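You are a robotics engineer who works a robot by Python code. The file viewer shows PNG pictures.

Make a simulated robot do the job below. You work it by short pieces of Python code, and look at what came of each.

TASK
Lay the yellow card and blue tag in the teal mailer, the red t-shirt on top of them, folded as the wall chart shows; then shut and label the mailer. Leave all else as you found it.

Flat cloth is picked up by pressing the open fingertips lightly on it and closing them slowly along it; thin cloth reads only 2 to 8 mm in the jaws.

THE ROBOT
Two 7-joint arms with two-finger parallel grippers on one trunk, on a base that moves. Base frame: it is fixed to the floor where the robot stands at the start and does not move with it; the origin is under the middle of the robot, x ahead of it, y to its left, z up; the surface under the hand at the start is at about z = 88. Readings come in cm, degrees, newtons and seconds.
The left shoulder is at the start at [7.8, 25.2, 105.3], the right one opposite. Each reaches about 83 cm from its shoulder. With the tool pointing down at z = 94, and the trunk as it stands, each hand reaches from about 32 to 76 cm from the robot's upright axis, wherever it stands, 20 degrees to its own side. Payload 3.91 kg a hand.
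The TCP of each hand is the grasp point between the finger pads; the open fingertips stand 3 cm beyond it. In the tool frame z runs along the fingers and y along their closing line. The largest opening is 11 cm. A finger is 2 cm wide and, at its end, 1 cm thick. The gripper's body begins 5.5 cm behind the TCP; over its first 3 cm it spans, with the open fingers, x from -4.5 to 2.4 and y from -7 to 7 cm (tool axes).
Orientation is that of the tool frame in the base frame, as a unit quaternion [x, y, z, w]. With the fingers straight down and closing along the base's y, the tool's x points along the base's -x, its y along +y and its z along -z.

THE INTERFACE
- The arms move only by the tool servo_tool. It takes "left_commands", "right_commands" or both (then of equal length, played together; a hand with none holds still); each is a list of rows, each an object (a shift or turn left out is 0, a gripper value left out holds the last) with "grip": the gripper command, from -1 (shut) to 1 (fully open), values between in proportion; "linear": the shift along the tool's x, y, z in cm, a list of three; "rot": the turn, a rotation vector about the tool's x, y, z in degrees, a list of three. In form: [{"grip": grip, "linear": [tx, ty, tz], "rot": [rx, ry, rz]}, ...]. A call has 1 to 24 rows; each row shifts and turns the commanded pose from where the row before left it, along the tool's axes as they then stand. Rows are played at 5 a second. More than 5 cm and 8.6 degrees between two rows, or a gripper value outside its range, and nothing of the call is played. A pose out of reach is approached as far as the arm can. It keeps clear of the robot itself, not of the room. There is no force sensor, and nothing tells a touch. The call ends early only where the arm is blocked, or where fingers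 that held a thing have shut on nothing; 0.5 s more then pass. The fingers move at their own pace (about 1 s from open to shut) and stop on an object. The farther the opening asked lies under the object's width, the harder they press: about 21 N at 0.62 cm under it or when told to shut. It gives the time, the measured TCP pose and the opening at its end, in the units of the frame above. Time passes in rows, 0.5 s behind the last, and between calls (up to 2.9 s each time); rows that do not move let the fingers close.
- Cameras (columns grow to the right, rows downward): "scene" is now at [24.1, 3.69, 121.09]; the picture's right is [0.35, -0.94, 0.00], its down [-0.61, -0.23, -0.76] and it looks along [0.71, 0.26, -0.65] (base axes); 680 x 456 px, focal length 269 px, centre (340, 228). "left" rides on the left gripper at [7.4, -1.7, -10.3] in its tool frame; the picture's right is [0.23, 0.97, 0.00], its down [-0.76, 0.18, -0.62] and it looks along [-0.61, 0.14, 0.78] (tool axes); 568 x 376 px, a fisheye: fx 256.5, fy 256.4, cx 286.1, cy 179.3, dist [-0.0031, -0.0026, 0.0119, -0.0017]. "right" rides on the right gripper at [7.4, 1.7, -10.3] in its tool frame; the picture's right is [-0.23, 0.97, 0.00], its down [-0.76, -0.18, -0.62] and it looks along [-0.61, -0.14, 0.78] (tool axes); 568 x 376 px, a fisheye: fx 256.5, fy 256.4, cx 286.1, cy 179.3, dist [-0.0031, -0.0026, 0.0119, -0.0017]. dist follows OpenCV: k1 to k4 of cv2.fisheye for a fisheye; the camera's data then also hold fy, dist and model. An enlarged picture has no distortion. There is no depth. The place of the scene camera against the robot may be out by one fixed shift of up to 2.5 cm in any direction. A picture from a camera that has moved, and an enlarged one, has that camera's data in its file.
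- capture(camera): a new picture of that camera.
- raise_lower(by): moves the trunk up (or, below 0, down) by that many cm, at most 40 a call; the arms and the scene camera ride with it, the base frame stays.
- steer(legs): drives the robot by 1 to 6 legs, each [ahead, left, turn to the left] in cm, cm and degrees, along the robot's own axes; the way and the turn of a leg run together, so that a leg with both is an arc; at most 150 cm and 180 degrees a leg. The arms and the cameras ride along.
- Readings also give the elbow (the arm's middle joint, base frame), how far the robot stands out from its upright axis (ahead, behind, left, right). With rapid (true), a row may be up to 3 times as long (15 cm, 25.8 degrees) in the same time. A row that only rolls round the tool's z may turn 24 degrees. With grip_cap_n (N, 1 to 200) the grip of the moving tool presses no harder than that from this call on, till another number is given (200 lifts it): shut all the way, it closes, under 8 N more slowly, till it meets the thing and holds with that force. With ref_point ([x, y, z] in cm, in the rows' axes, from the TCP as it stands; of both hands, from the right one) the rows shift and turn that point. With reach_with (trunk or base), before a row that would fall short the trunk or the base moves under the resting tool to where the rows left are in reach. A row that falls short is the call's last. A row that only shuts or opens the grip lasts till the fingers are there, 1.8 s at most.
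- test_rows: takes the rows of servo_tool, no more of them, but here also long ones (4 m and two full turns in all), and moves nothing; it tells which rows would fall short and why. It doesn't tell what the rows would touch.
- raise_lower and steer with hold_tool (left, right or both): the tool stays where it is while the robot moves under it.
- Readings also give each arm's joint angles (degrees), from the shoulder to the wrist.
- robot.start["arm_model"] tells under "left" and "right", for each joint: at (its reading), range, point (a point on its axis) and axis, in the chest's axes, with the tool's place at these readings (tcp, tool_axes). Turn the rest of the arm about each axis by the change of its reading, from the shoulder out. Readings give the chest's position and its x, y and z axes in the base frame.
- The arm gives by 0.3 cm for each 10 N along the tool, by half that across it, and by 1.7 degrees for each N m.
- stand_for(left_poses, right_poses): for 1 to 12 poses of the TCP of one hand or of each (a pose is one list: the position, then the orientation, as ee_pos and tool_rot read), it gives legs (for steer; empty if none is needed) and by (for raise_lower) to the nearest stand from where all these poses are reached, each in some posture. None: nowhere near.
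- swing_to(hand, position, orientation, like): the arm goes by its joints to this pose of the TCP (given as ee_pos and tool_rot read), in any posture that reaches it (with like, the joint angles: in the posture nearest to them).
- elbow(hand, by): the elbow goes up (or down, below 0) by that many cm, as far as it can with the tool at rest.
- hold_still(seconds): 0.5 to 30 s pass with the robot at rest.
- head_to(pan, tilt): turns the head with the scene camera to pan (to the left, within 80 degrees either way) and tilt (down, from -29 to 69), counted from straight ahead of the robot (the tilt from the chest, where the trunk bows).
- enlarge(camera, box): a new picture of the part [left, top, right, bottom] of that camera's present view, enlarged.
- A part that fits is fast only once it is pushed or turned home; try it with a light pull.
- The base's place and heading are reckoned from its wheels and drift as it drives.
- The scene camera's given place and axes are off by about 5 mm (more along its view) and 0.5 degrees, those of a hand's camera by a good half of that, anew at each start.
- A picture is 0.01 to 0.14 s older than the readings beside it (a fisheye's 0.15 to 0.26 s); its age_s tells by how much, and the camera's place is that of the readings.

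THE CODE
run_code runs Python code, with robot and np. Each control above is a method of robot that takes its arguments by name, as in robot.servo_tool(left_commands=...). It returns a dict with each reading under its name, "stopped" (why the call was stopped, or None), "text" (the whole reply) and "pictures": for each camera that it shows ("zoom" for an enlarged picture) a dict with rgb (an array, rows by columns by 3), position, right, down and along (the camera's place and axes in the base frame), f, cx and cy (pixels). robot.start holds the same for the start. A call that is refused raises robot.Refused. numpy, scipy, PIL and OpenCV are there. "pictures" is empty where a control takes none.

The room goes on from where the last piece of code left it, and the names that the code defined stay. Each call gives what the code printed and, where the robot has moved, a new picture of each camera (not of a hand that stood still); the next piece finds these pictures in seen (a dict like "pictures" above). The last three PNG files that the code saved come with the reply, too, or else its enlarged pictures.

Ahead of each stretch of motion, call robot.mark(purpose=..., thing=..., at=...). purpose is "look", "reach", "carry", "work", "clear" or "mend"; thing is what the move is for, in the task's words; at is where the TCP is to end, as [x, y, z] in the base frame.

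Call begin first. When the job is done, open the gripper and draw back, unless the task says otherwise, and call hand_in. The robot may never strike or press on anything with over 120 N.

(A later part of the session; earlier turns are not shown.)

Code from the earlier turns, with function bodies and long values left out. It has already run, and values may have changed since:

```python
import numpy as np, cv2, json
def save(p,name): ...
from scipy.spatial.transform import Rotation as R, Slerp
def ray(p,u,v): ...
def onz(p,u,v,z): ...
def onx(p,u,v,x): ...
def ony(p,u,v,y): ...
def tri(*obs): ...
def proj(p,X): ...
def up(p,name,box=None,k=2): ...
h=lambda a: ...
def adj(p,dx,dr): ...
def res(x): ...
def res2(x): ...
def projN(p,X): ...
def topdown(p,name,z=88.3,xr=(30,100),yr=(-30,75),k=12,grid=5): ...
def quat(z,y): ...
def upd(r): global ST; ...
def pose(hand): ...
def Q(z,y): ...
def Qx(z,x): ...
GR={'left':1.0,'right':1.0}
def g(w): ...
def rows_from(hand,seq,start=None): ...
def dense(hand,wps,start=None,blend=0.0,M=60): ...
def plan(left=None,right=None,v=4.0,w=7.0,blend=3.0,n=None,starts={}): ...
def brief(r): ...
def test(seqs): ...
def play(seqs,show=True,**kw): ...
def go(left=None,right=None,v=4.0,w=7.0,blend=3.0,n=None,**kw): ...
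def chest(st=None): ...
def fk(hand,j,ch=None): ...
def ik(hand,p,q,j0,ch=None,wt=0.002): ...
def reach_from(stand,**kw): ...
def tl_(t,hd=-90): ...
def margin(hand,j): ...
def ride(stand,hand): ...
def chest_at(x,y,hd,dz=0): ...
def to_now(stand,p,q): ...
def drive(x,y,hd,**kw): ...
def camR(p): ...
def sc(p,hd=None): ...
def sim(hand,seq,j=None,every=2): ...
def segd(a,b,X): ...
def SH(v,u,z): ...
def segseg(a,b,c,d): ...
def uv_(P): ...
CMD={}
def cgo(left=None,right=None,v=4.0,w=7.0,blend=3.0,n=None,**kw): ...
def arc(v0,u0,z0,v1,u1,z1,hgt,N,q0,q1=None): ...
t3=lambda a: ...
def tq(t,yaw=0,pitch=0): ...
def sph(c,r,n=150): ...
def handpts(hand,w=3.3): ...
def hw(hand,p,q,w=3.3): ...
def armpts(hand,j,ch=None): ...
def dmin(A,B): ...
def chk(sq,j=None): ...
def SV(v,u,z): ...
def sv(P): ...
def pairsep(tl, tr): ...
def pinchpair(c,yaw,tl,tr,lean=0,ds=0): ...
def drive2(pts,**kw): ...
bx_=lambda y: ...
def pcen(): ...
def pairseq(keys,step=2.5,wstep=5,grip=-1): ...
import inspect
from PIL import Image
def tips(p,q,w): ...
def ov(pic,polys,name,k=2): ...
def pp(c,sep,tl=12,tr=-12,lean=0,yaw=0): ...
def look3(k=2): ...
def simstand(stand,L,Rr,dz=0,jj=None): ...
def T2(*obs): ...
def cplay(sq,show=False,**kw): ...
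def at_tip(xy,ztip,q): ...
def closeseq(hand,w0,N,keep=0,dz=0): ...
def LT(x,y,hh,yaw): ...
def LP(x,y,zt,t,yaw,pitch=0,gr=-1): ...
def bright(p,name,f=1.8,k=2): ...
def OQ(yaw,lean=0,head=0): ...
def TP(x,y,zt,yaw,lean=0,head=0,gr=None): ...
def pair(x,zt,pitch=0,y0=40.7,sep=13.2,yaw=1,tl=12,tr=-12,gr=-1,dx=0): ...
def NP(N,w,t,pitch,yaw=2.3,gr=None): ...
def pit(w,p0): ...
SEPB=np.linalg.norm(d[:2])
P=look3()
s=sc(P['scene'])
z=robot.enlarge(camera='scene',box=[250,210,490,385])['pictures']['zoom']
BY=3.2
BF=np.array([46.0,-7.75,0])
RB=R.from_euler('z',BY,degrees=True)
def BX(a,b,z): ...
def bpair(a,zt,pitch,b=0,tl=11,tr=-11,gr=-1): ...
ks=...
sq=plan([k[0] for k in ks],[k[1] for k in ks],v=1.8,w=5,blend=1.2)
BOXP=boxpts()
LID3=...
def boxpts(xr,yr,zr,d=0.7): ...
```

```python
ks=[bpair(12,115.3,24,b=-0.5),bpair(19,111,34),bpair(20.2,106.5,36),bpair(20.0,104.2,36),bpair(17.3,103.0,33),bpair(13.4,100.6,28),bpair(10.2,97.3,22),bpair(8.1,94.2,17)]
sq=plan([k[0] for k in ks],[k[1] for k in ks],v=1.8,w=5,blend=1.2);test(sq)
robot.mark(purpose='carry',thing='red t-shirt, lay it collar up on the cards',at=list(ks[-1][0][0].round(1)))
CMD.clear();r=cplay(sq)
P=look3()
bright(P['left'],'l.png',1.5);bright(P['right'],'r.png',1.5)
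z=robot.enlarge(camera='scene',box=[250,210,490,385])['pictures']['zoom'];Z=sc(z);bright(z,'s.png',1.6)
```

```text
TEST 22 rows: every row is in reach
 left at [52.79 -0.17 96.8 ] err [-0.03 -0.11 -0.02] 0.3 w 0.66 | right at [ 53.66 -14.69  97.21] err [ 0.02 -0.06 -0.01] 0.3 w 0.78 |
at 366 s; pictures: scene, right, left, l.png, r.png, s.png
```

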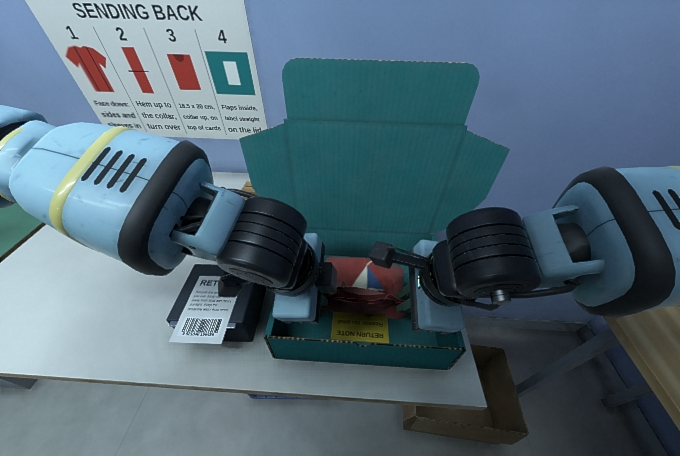

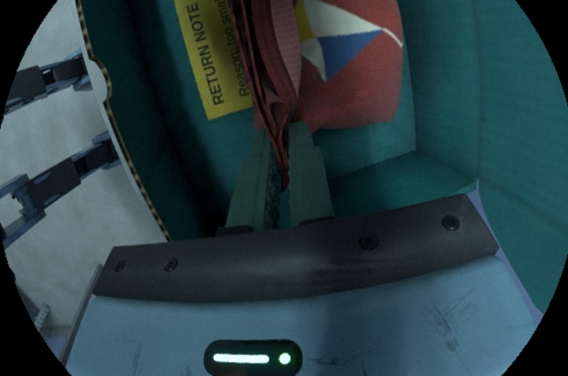

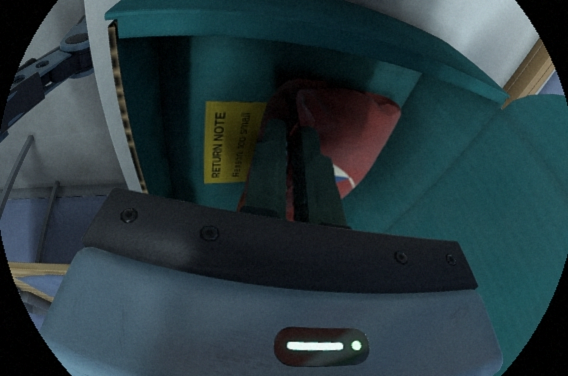

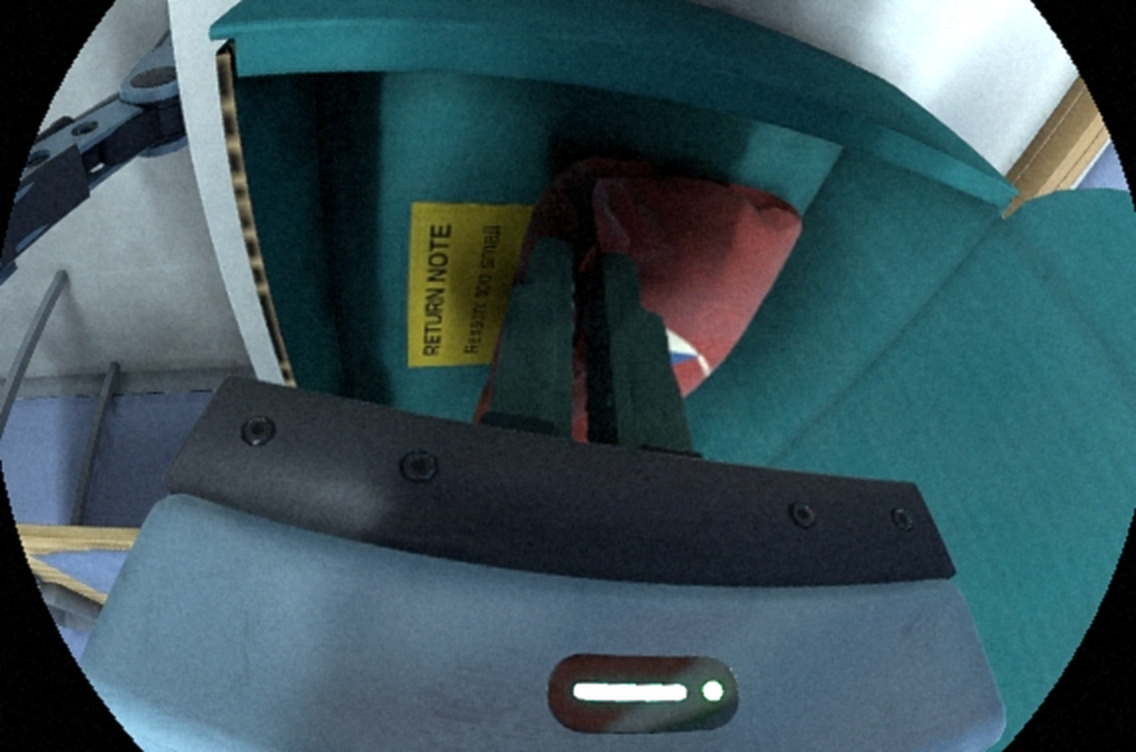

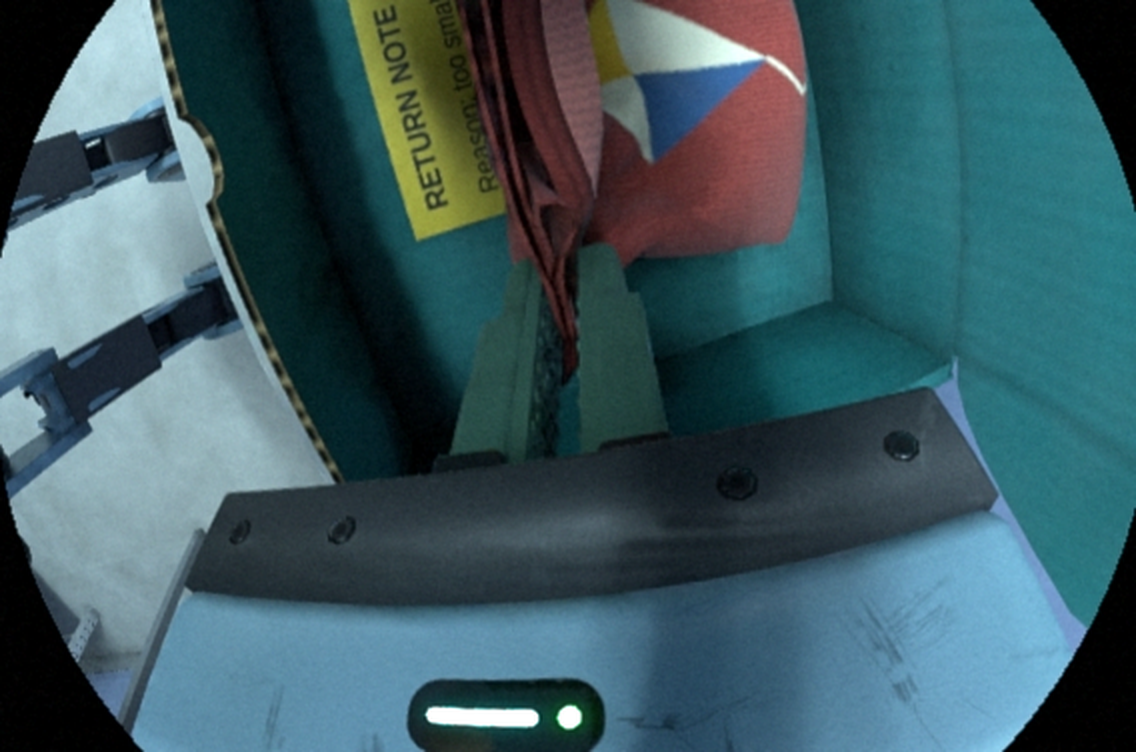

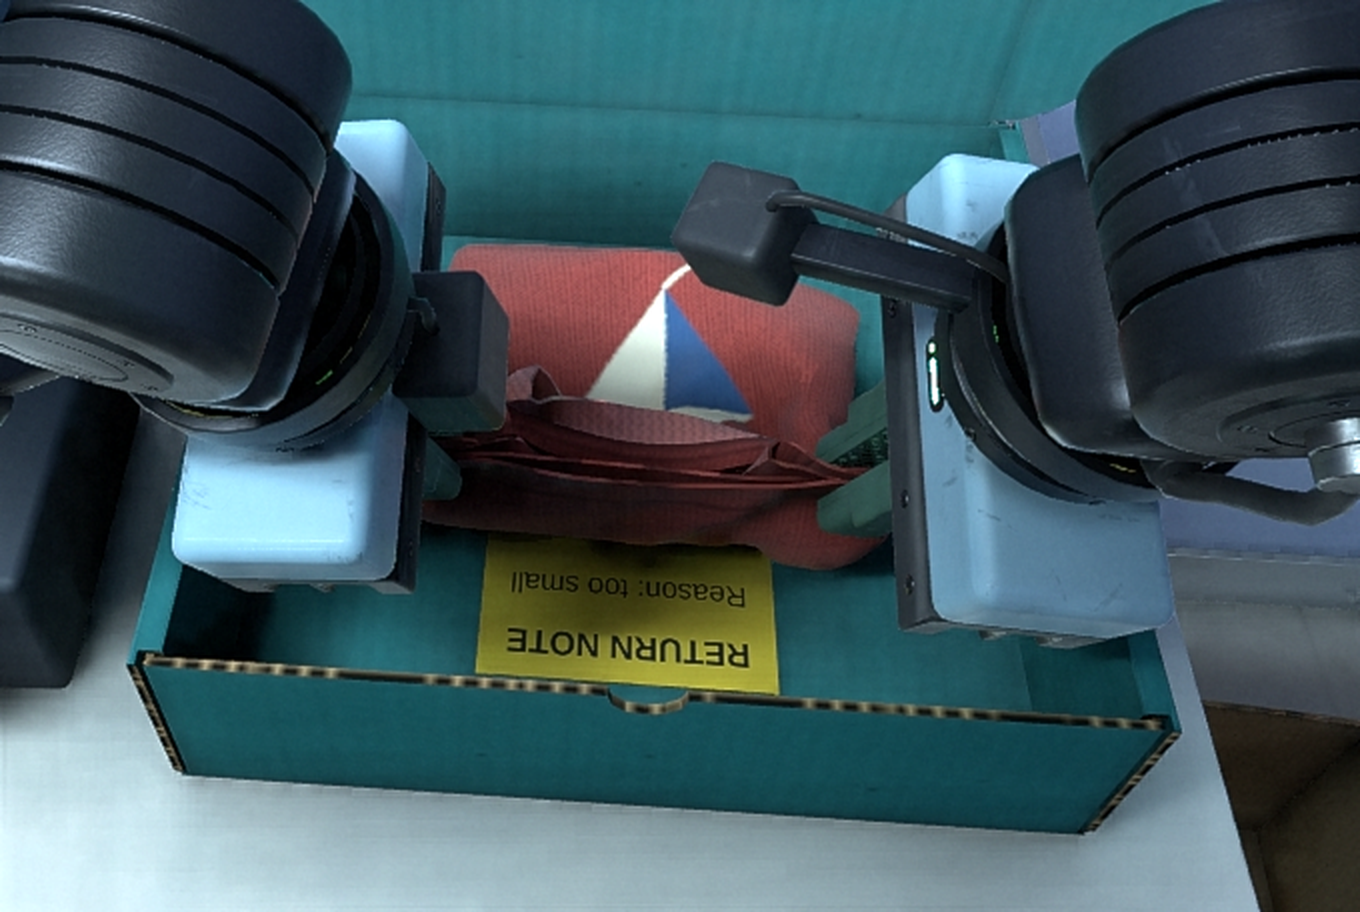

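```python
def toB(X): return RB.inv().apply(np.array(X,float)-BF).round(2)
print('nose L',toB(T2((Z,(453,250)),(P['left'],(798,215)))[0]),T2((Z,(453,250)),(P['left'],(798,215)))[1])
print('nose R',toB(T2((Z,(857,312)),(P['right'],(786,238)))[0]),T2((Z,(857,312)),(P['right'],(786,238)))[1])
print('kite tip',toB(T2((Z,(665,290)),(P['right'],(764,58)))[0]),toB(T2((Z,(665,290)),(P['left'],(700,357)))[0]))
print('rear floor',toB(onz(Z,*h((460,237)),88.5)),toB(onz(P['right'],*h((831,301)),88.8)),toB(onz(P['left'],*h((842,148)),88.3)))
print('nose by z',toB(onz(P['right'],*h((800,150)),89.8)),toB(onz(P['left'],*h((790,245)),89.5)),toB(onz(Z,*h((560,248)),90.2)))
print('belly',toB(onz(Z,*h((600,542)),89.5)),toB(onz(Z,*h((830,569)),89.8)))
```

```text
nose L [19.58  7.32 90.48] [0.15, 0.15]
nose R [18.81 -9.05 89.59] [0.32, 0.32]
kite tip [18.33 -1.12 90.76] [17.5  -1.09 91.5 ]
rear floor [22.08  7.34 88.5 ] [ 22.5  -13.64  88.8 ] [22.29 10.15 88.3 ]
nose by z [20.41 -5.28 89.8 ] [21.12  4.88 89.5 ] [20.39  3.05 90.2 ]
belly [ 7.93  1.13 89.5 ] [ 7.29 -6.74 89.8 ]
at 366 s; pictures: none, as the robot has not moved
```

```python
ks=[bpair(6.9,92.9,15,b=-0.2),bpair(6.2,91.4,13,b=-0.3)]
sq=plan([k[0] for k in ks],[k[1] for k in ks],v=1.0,w=4,blend=0.5,starts=dict(CMD))
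for a,zt,pi,w in((5.75,91.4,12,1.7),(5.3,91.5,10,2.5),(5.0,92.3,9,2.6),(4.7,93.3,7,2.6),(4.4,94.2,5,2.6)):
    k=bpair(a,zt,pi,b=-0.3,gr=g(w));sq['left'].append(k[0]);sq['right'].append(k[1])
test(sq)
print([round(dmin(np.vstack([hw('left',*a[:2],(a[2]+1)*5.5),hw('right',*b[:2],(b[2]+1)*5.5)]),BOXP),1) for a,b in zip(sq['left'],sq['right'])])
```

```text
TEST 10 rows: every row is in reach
[np.float64(3.0), np.float64(2.6), np.float64(2.2), np.float64(1.6), np.float64(1.3), np.float64(1.3), np.float64(0.7), np.float64(0.6), np.float64(0.6), np.float64(0.5)]
at 366 s; pictures: scene
```

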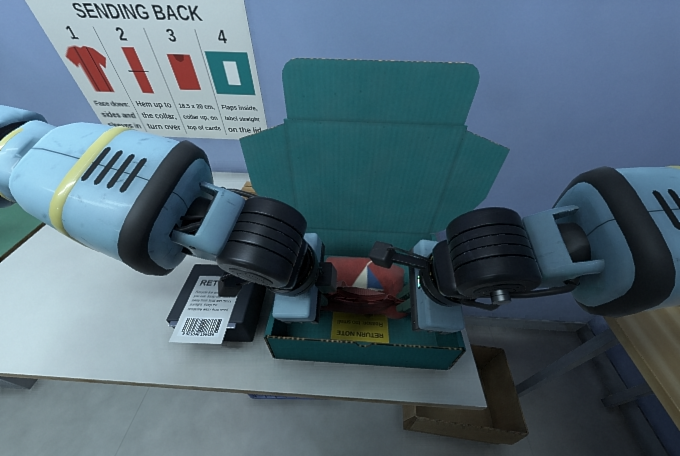

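```python
ks=[bpair(6.9,92.9,14,b=-0.2),bpair(6.2,91.4,11,b=-0.3)]
sq=plan([k[0] for k in ks],[k[1] for k in ks],v=1.0,w=4,blend=0.5,starts=dict(CMD))
for a,zt,pi,w in((5.8,91.4,9,1.7),(5.45,91.5,6,2.4),(5.2,92.3,4,2.4),(4.9,93.3,2,2.4),(4.6,94.4,0,2.4)):
    k=bpair(a,zt,pi,b=-0.3,gr=g(w));sq['left'].append(k[0]);sq['right'].append(k[1])
print([round(float(dmin(np.vstack([hw('left',*a[:2],(a[2]+1)*5.5),hw('right',*b[:2],(b[2]+1)*5.5)]),BOXP)),1) for a,b in zip(sq['left'],sq['right'])])
test(sq);r=cplay(sq)
P=look3()
bright(P['left'],'l.png',1.7);bright(P['right'],'r.png',1.7)
z=robot.enlarge(camera='scene',box=[250,210,490,385])['pictures']['zoom'];Z=sc(z);bright(z,'s.png',1.7)
```

```text
[3.0, 2.7, 2.3, 1.8, 1.5, 1.7, 1.3, 1.3, 1.2, 1.1]
TEST 10 rows: every row is in reach
 left at [50.26 -0.56 97.18] err [ 0.06 -0.06  0.04] 0.2 w 2.38 | right at [ 50.95 -15.14  97.53] err [-0.07 -0.06 -0.01] 0.3 w 2.4 |
at 369 s; pictures: scene, right, left, l.png, r.png, s.png
```

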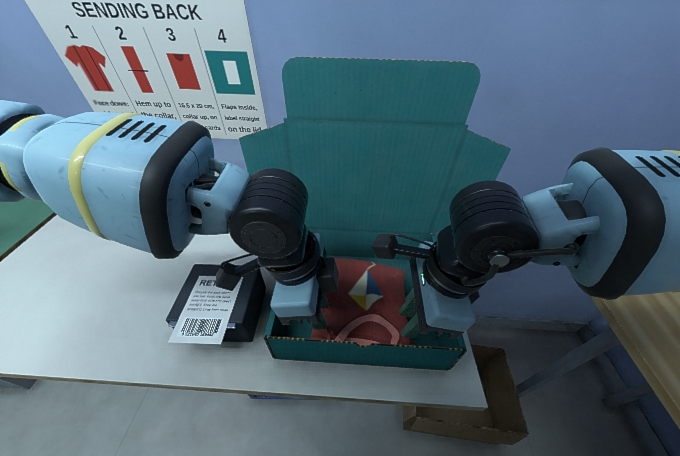

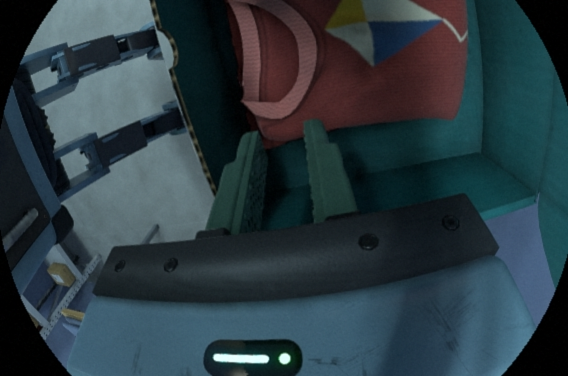

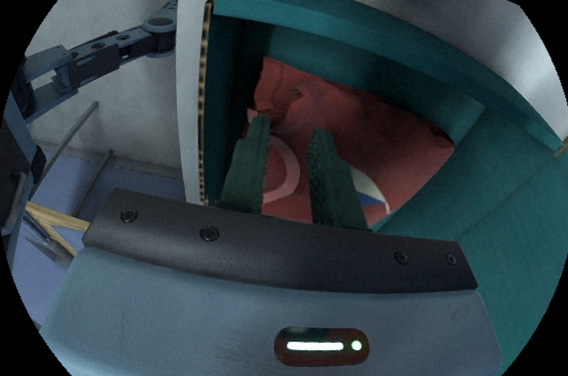

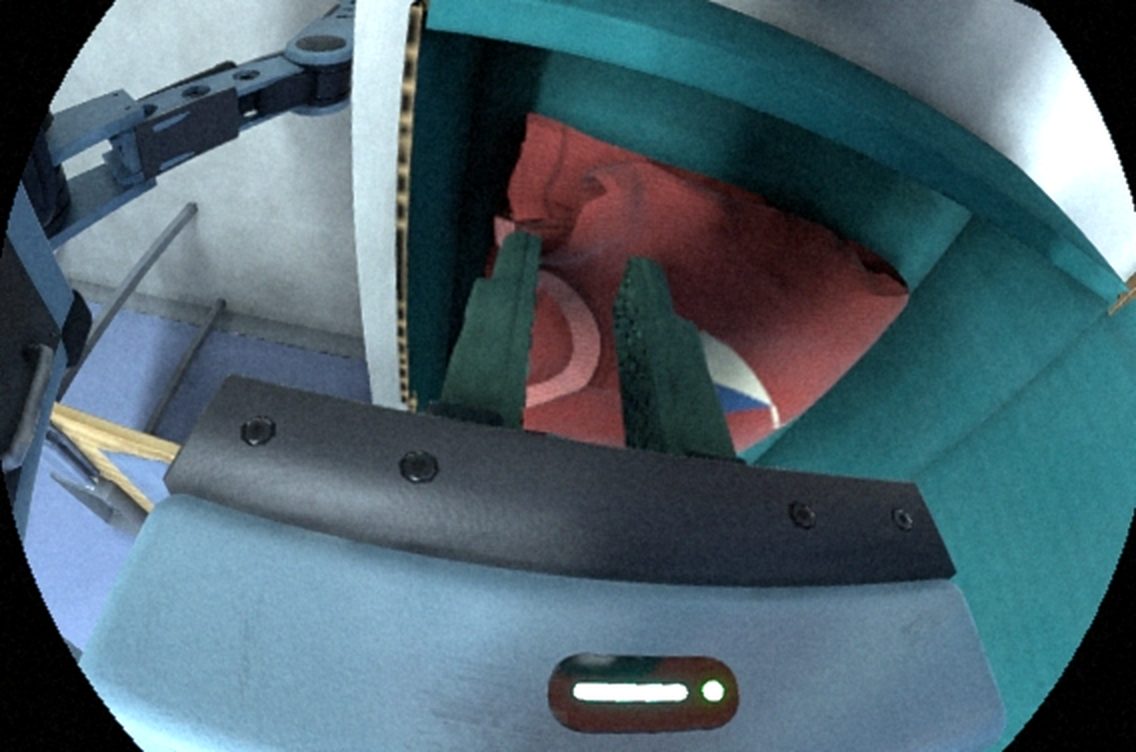

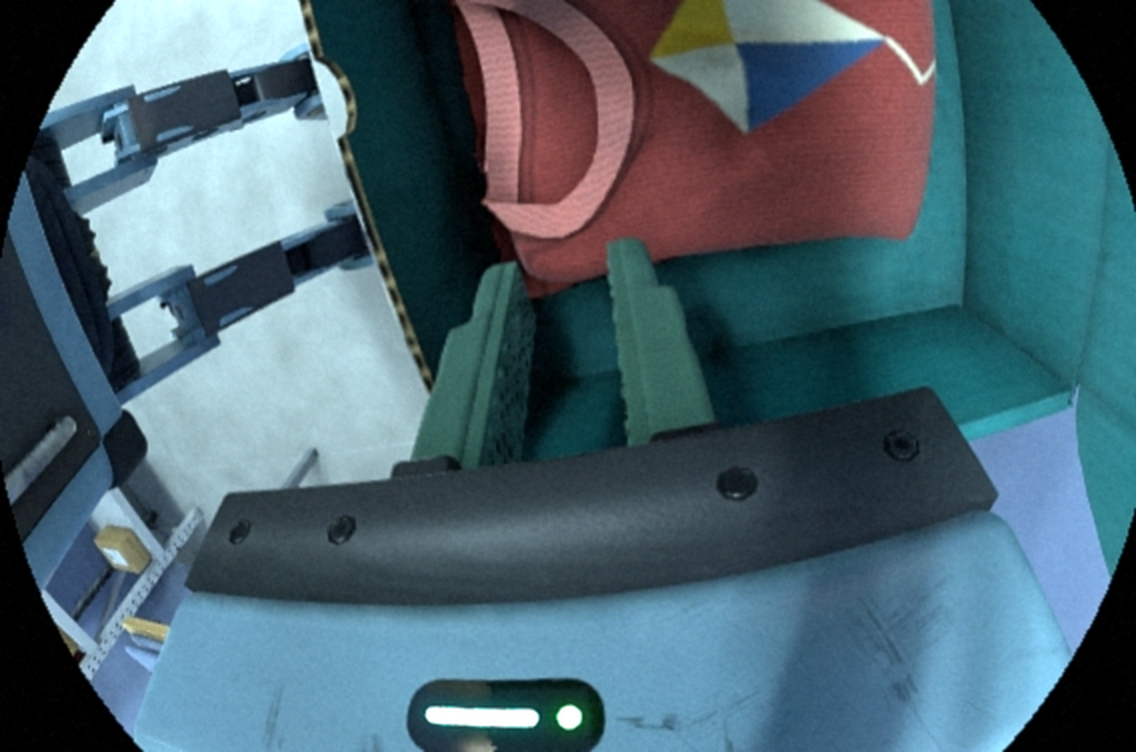

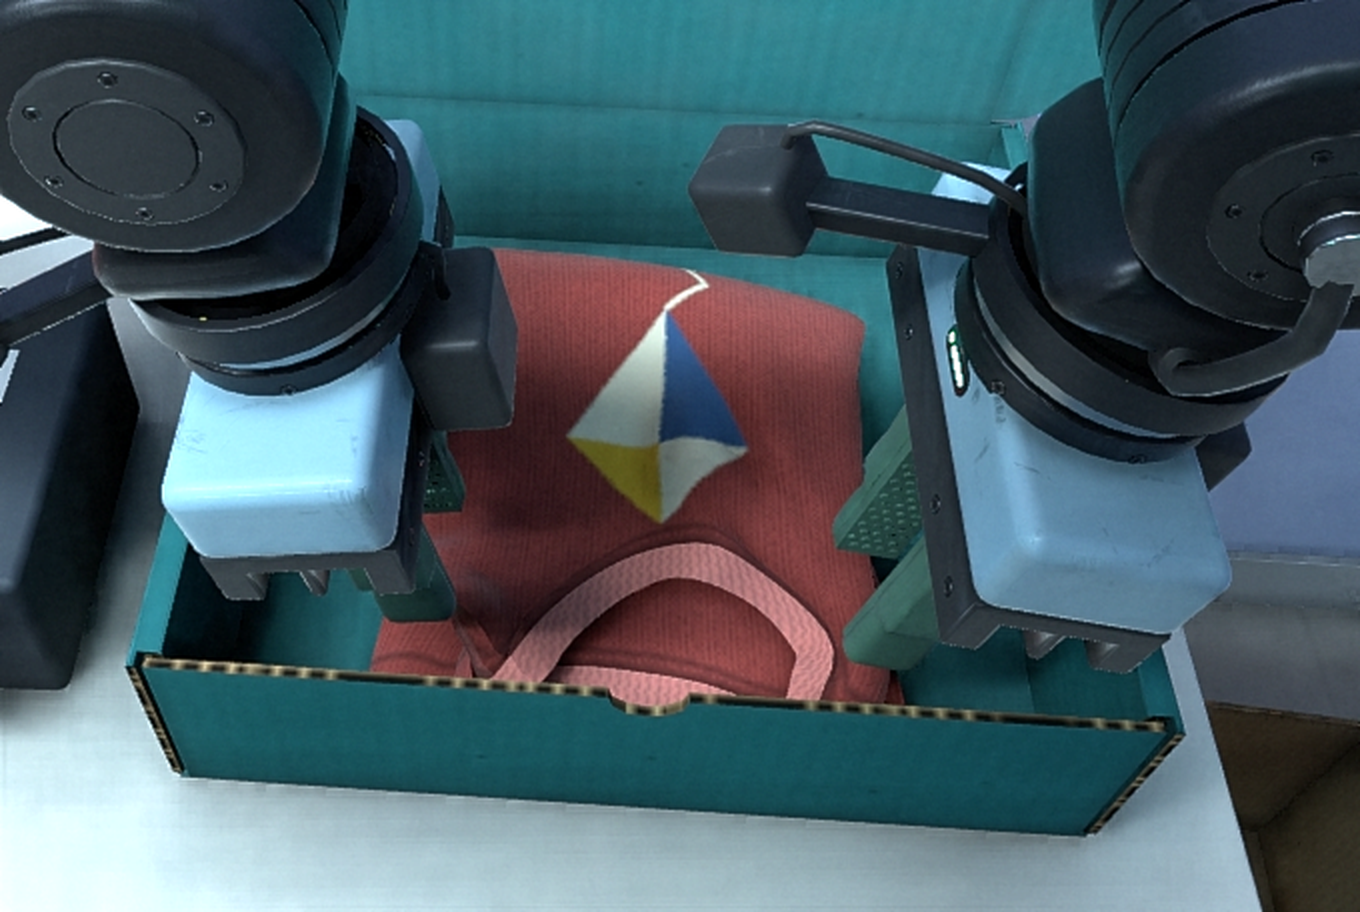

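```python
def topB(p,name,z,ar=(-2,25),br=(-15,15),k=30,f=1.7):
    A=np.arange(ar[1],ar[0],-1/k);B=np.arange(br[1],br[0],-1/k)
    G=np.stack([*np.meshgrid(A,B,indexing='ij'),np.full((len(A),len(B)),z)],-1)
    X=RB.apply(G.reshape(-1,3)).reshape(G.shape)+BF
    u,v=projN(p,X);im=cv2.remap(np.clip(p['rgb'].astype(float)*f,0,255).astype(np.uint8),u.astype(np.float32),v.astype(np.float32),cv2.INTER_CUBIC)
    im=np.ascontiguousarray(im);o=im.copy()
    for a in range(int(np.ceil(ar[0]/2)*2),int(ar[1])+1,2):
        r_=int(round((ar[1]-a)*k));cv2.line(o,(0,r_),(im.shape[1],r_),(255,255,0),1)
        for I in(im,o):cv2.putText(I,str(a),(2,r_-2),0,0.45,(255,255,0),1)
    for b in range(int(np.ceil(br[0]/2)*2),int(br[1])+1,2):
        c=int(round((br[1]-b)*k));cv2.line(o,(c,0),(c,im.shape[0]),(255,255,0),1)
        for I in(im,o):cv2.putText(I,str(b),(c+2,12),0,0.45,(255,255,0),1)
    Image.fromarray(cv2.addWeighted(im,0.75,o,0.25,0)).save(name)
topB(P['left'],'l.png',89.5);topB(P['right'],'r.png',90.0);topB(Z,'s.png',89.8,f=1.6)
print('R collar tip',toB(T2((P['left'],(497,420)),(P['right'],(483,203)))[0]))
print('L collar tip',toB(T2((P['left'],(494,217)),(P['right'],(455,3)))[0]))
```

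```text
R collar tip [ 2.83 -4.24 92.96]
L collar tip [ 1.84  3.58 87.89]
at 369 s; pictures: l.png, r.png, s.png
```

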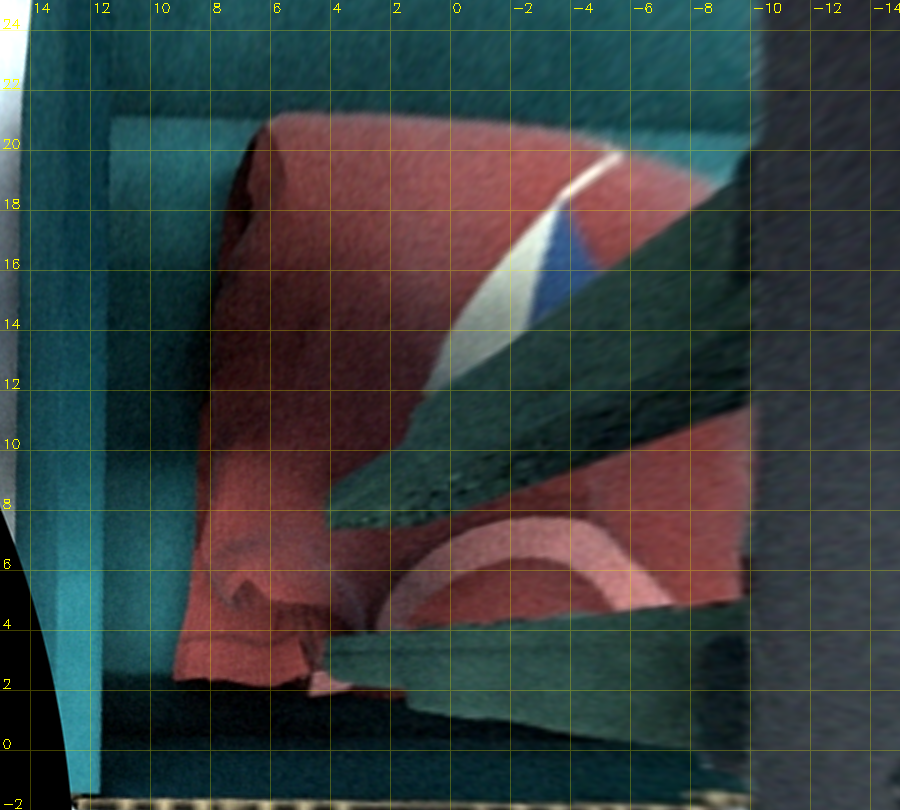

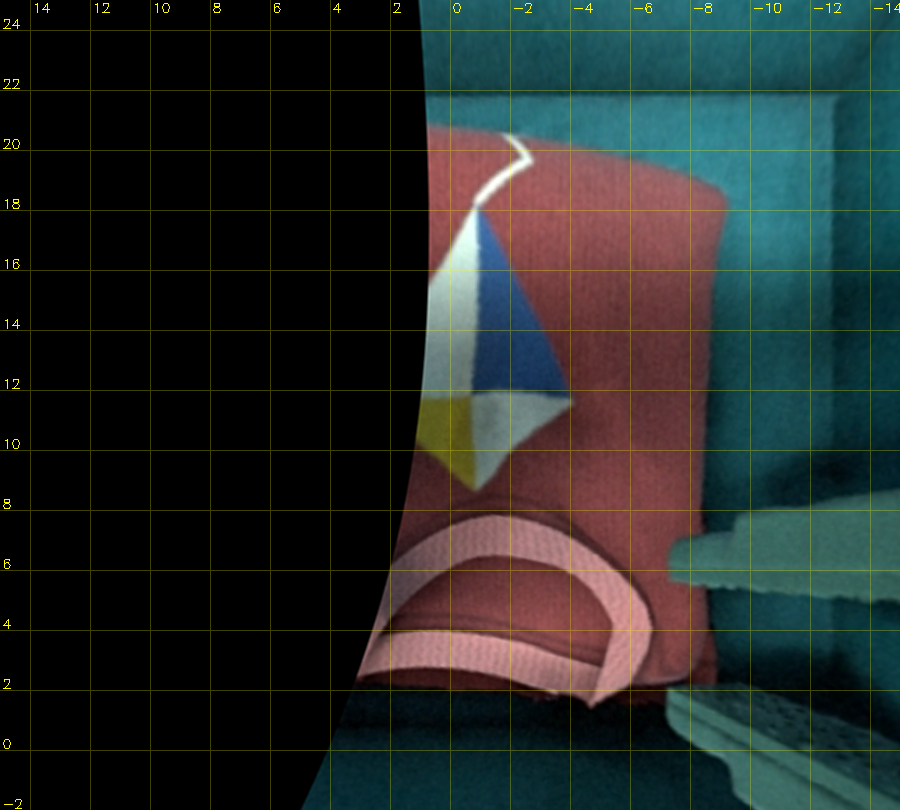

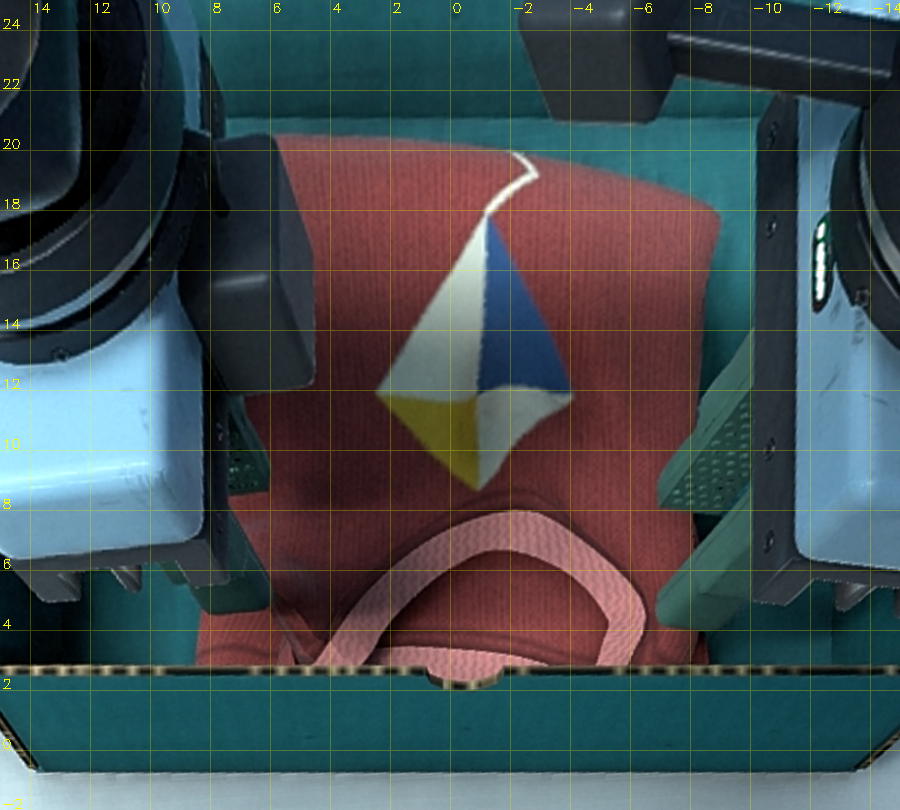

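```python
zA=robot.enlarge(camera='scene',box=[225,45,375,250])['pictures']['zoom'];ZA=sc(zA);bright(zA,'l.png',1.6)
zB=robot.enlarge(camera='scene',box=[400,45,530,260])['pictures']['zoom'];ZB=sc(zB);bright(zB,'r.png',1.6)
zC=robot.enlarge(camera='scene',box=[225,45,525,200])['pictures']['zoom'];ZC=sc(zC);bright(zC,'s.png',1.6)
print(zA['rgb'].shape)
```

```text
(456, 680, 3)
at 369 s; pictures: l.png, r.png, s.png
```

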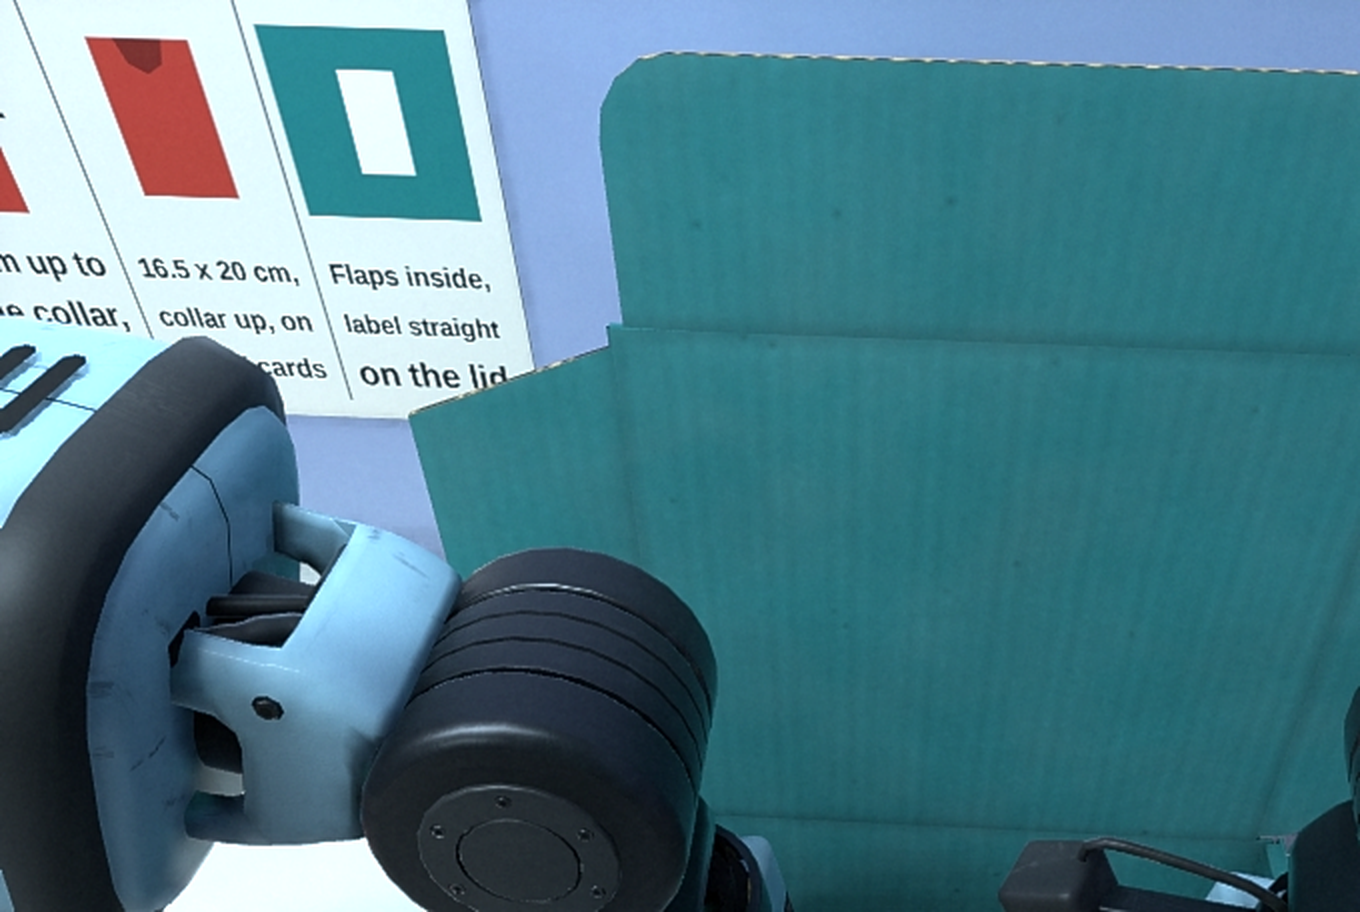

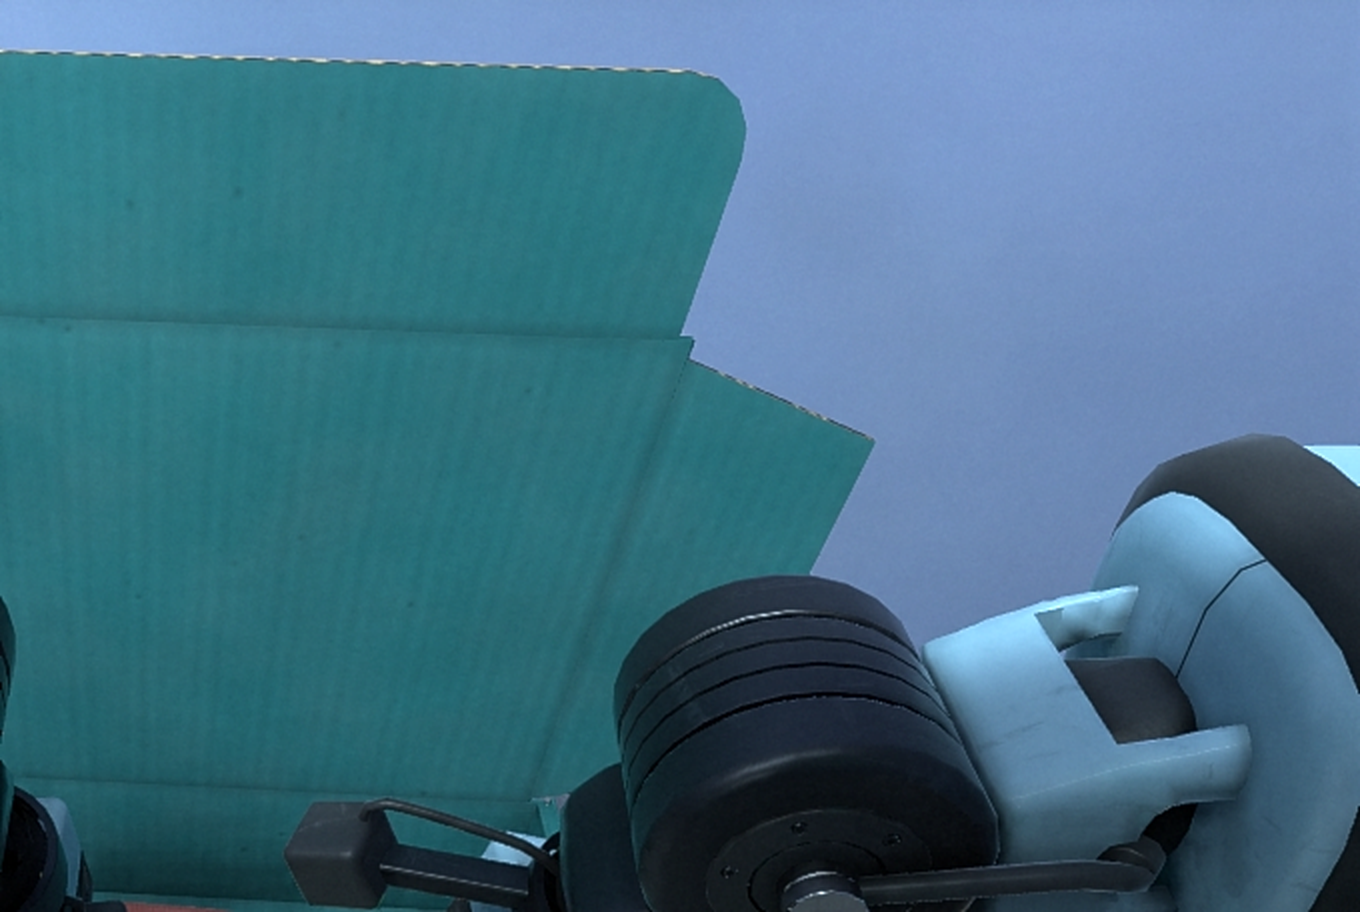

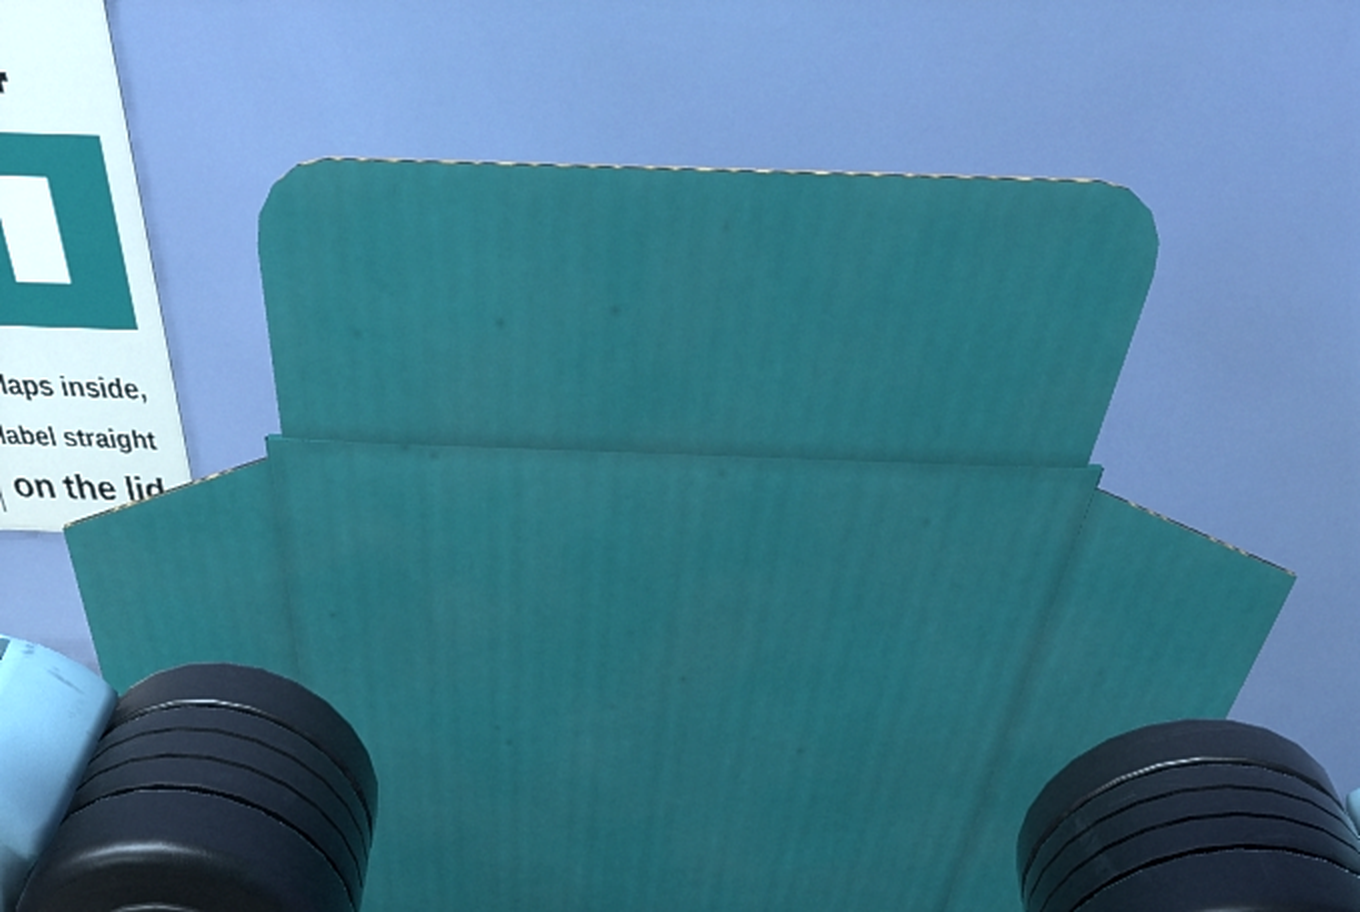

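```python
print(CMD, GR)
P=look3()
```

```text
{'left': (array([50.2 , -0.5 , 97.14]), Rotation.from_matrix(array([[-0.05,  1.  ,  0.01],
                            [ 0.98,  0.06, -0.19],
                            [-0.19,  0.  , -0.98]]))), 'right': (array([ 51.02, -15.08,  97.54]), Rotation.from_matrix(array([[-0.05,  1.  , -0.01],
                            [ 0.98,  0.06,  0.19],
                            [ 0.19,  0.  , -0.98]])))} {'left': -0.5636363636363637, 'right': -0.5636363636363637}
at 369 s; pictures: s.png, l.png, r.png
```

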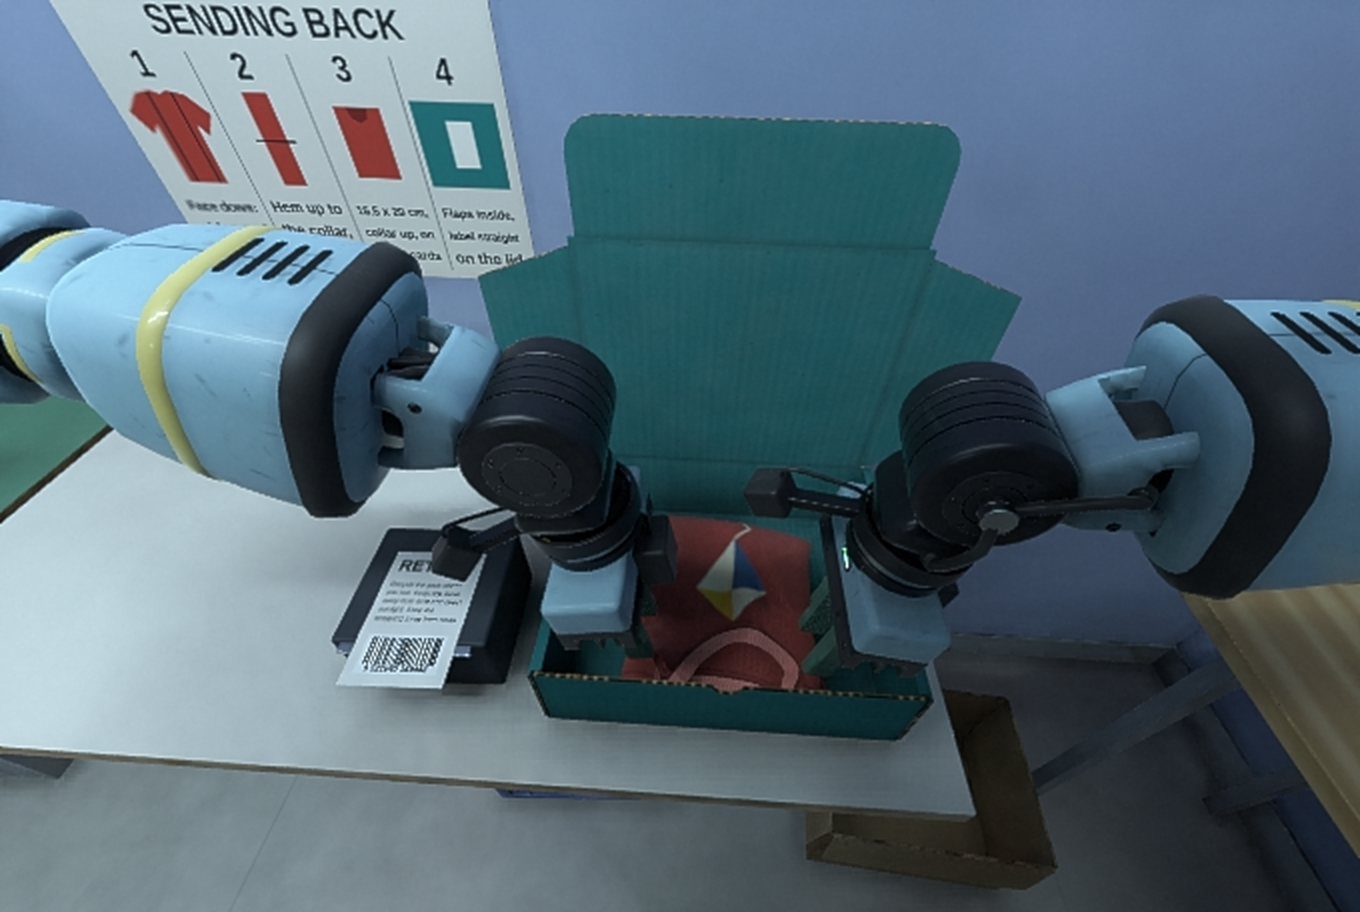

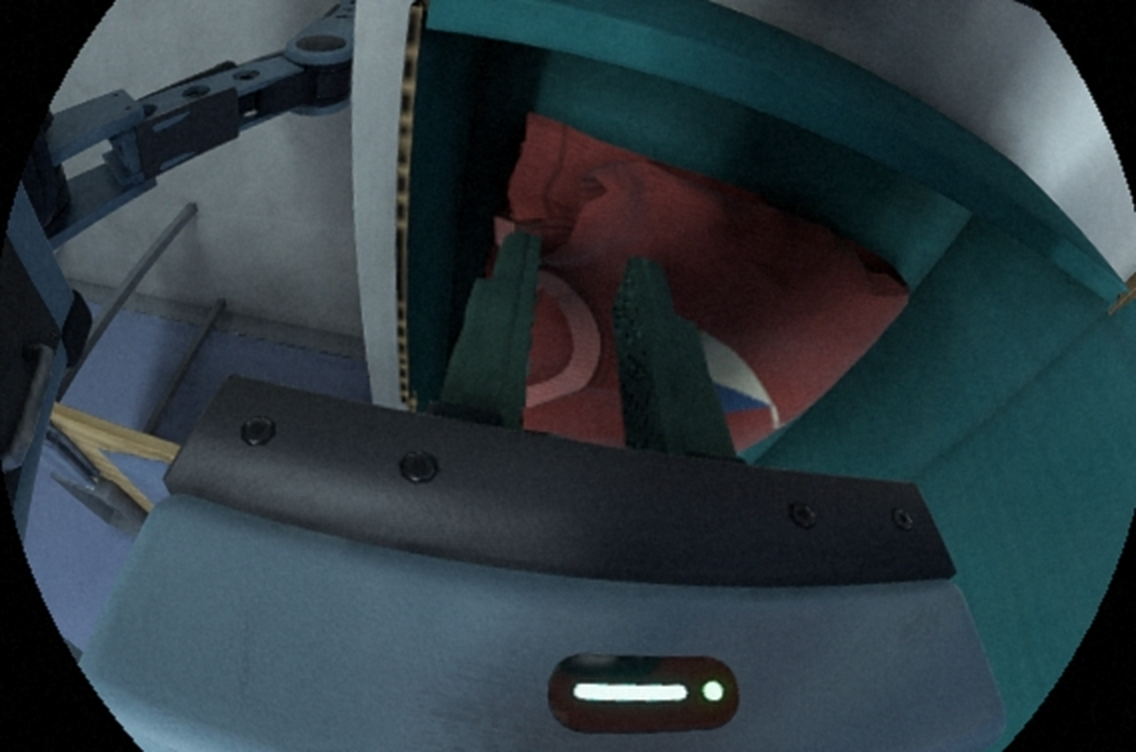

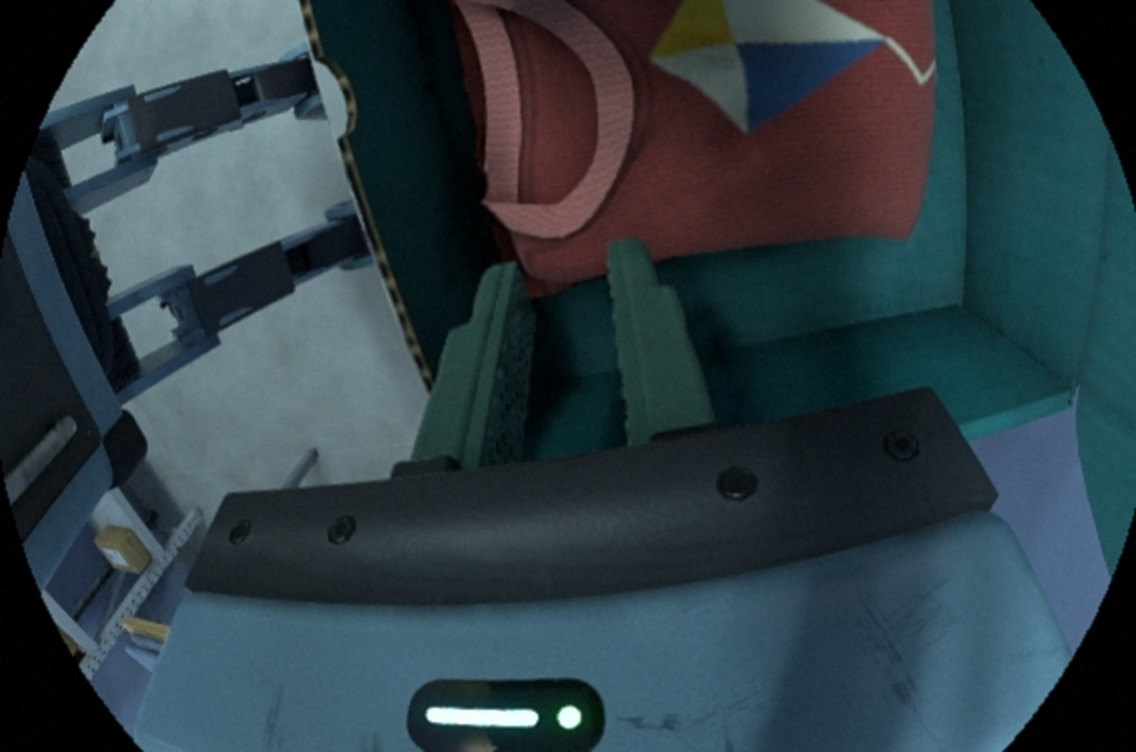

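```python
def lidX(s,b,th,w=0,HA=22.4,HZ=96.5):
    # th = lid angle from shut (0) to upright (90); w = offset along the inner normal
    t=np.radians(th)
    return BX(HA-s*np.cos(t)-w*np.sin(t),b,HZ+s*np.sin(t)-w*np.cos(t))
def onlid(p,px,th,HA=22.4,HZ=96.5):
    o,d=ray(p,*h(px));t=np.radians(th)
    n=RB.apply([-np.sin(t),0,-np.cos(t)]);H=BX(HA,0,HZ)
    X=o+d*((H-o)@n)/(d@n);u=RB.apply([-np.cos(t),0,np.sin(t)])
    return np.round([(X-H)@u,toB(X)[1]],2)
pts=dict(tl=(266,436),tr=(1102,466),wrl=(268,458),wrr=(1097,488),wtl=(64,526),wtr=(1296,576),fbl=(281,436),fbr=(1088,465),ftl=(330,158),ftr=(1100,180))
for th in(90,95,100,105,110):
    print(th,{k:onlid(ZC,v,th).tolist() for k,v in pts.items()})
print(toB(onz(ZB,*h((533,800)),96.5)),toB(onz(ZA,*h((1262,838)),96.5)))
up(ZC,'zc.png');up(ZB,'zb.png');up(ZA,'za.png')
```

```text
90 {'tl': [22.16, 13.19], 'tr': [22.18, -13.1], 'wrl': [21.44, 13.23], 'wrr': [21.48, -13.19], 'wtl': [18.82, 20.58], 'wtr': [18.78, -20.57], 'fbl': [22.17, 12.71], 'fbr': [22.2, -12.67], 'ftl': [29.88, 10.37], 'ftr': [29.89, -10.42]}
95 {'tl': [21.45, 13.69], 'tr': [21.48, -13.89], 'wrl': [20.73, 13.71], 'wrr': [20.76, -13.95], 'wtl': [18.08, 21.31], 'wtr': [18.04, -21.53], 'fbl': [21.47, 13.18], 'fbr': [21.49, -13.43], 'ftl': [29.43, 10.87], 'ftr': [29.44, -11.31]}
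100 {'tl': [20.94, 14.17], 'tr': [20.97, -14.63], 'wrl': [20.21, 14.17], 'wrr': [20.24, -14.67], 'wtl': [17.54, 21.98], 'wtr': [17.49, -22.43], 'fbl': [20.96, 13.64], 'fbr': [20.99, -14.15], 'ftl': [29.21, 11.35], 'ftr': [29.22, -12.18]}
105 {'tl': [20.61, 14.62], 'tr': [20.64, -15.34], 'wrl': [19.86, 14.6], 'wrr': [19.9, -15.35], 'wtl': [17.15, 22.62], 'wtr': [17.1, -23.28], 'fbl': [20.63, 14.07], 'fbr': [20.66, -14.84], 'ftl': [29.22, 11.84], 'ftr': [29.23, -13.05]}
110 {'tl': [20.44, 15.06], 'tr': [20.47, -16.03], 'wrl': [19.67, 15.03], 'wrr': [19.71, -16.02], 'wtl': [16.9, 23.24], 'wtr': [16.86, -24.1], 'fbl': [20.46, 14.49], 'fbr': [20.49, -15.52], 'ftl': [29.44, 12.32], 'ftr': [29.46, -13.93]}
[ 22.51 -13.29  96.5 ] [ 22.59 -13.39  96.5 ]
at 369 s; pictures: zc.png, zb.png, za.png
```

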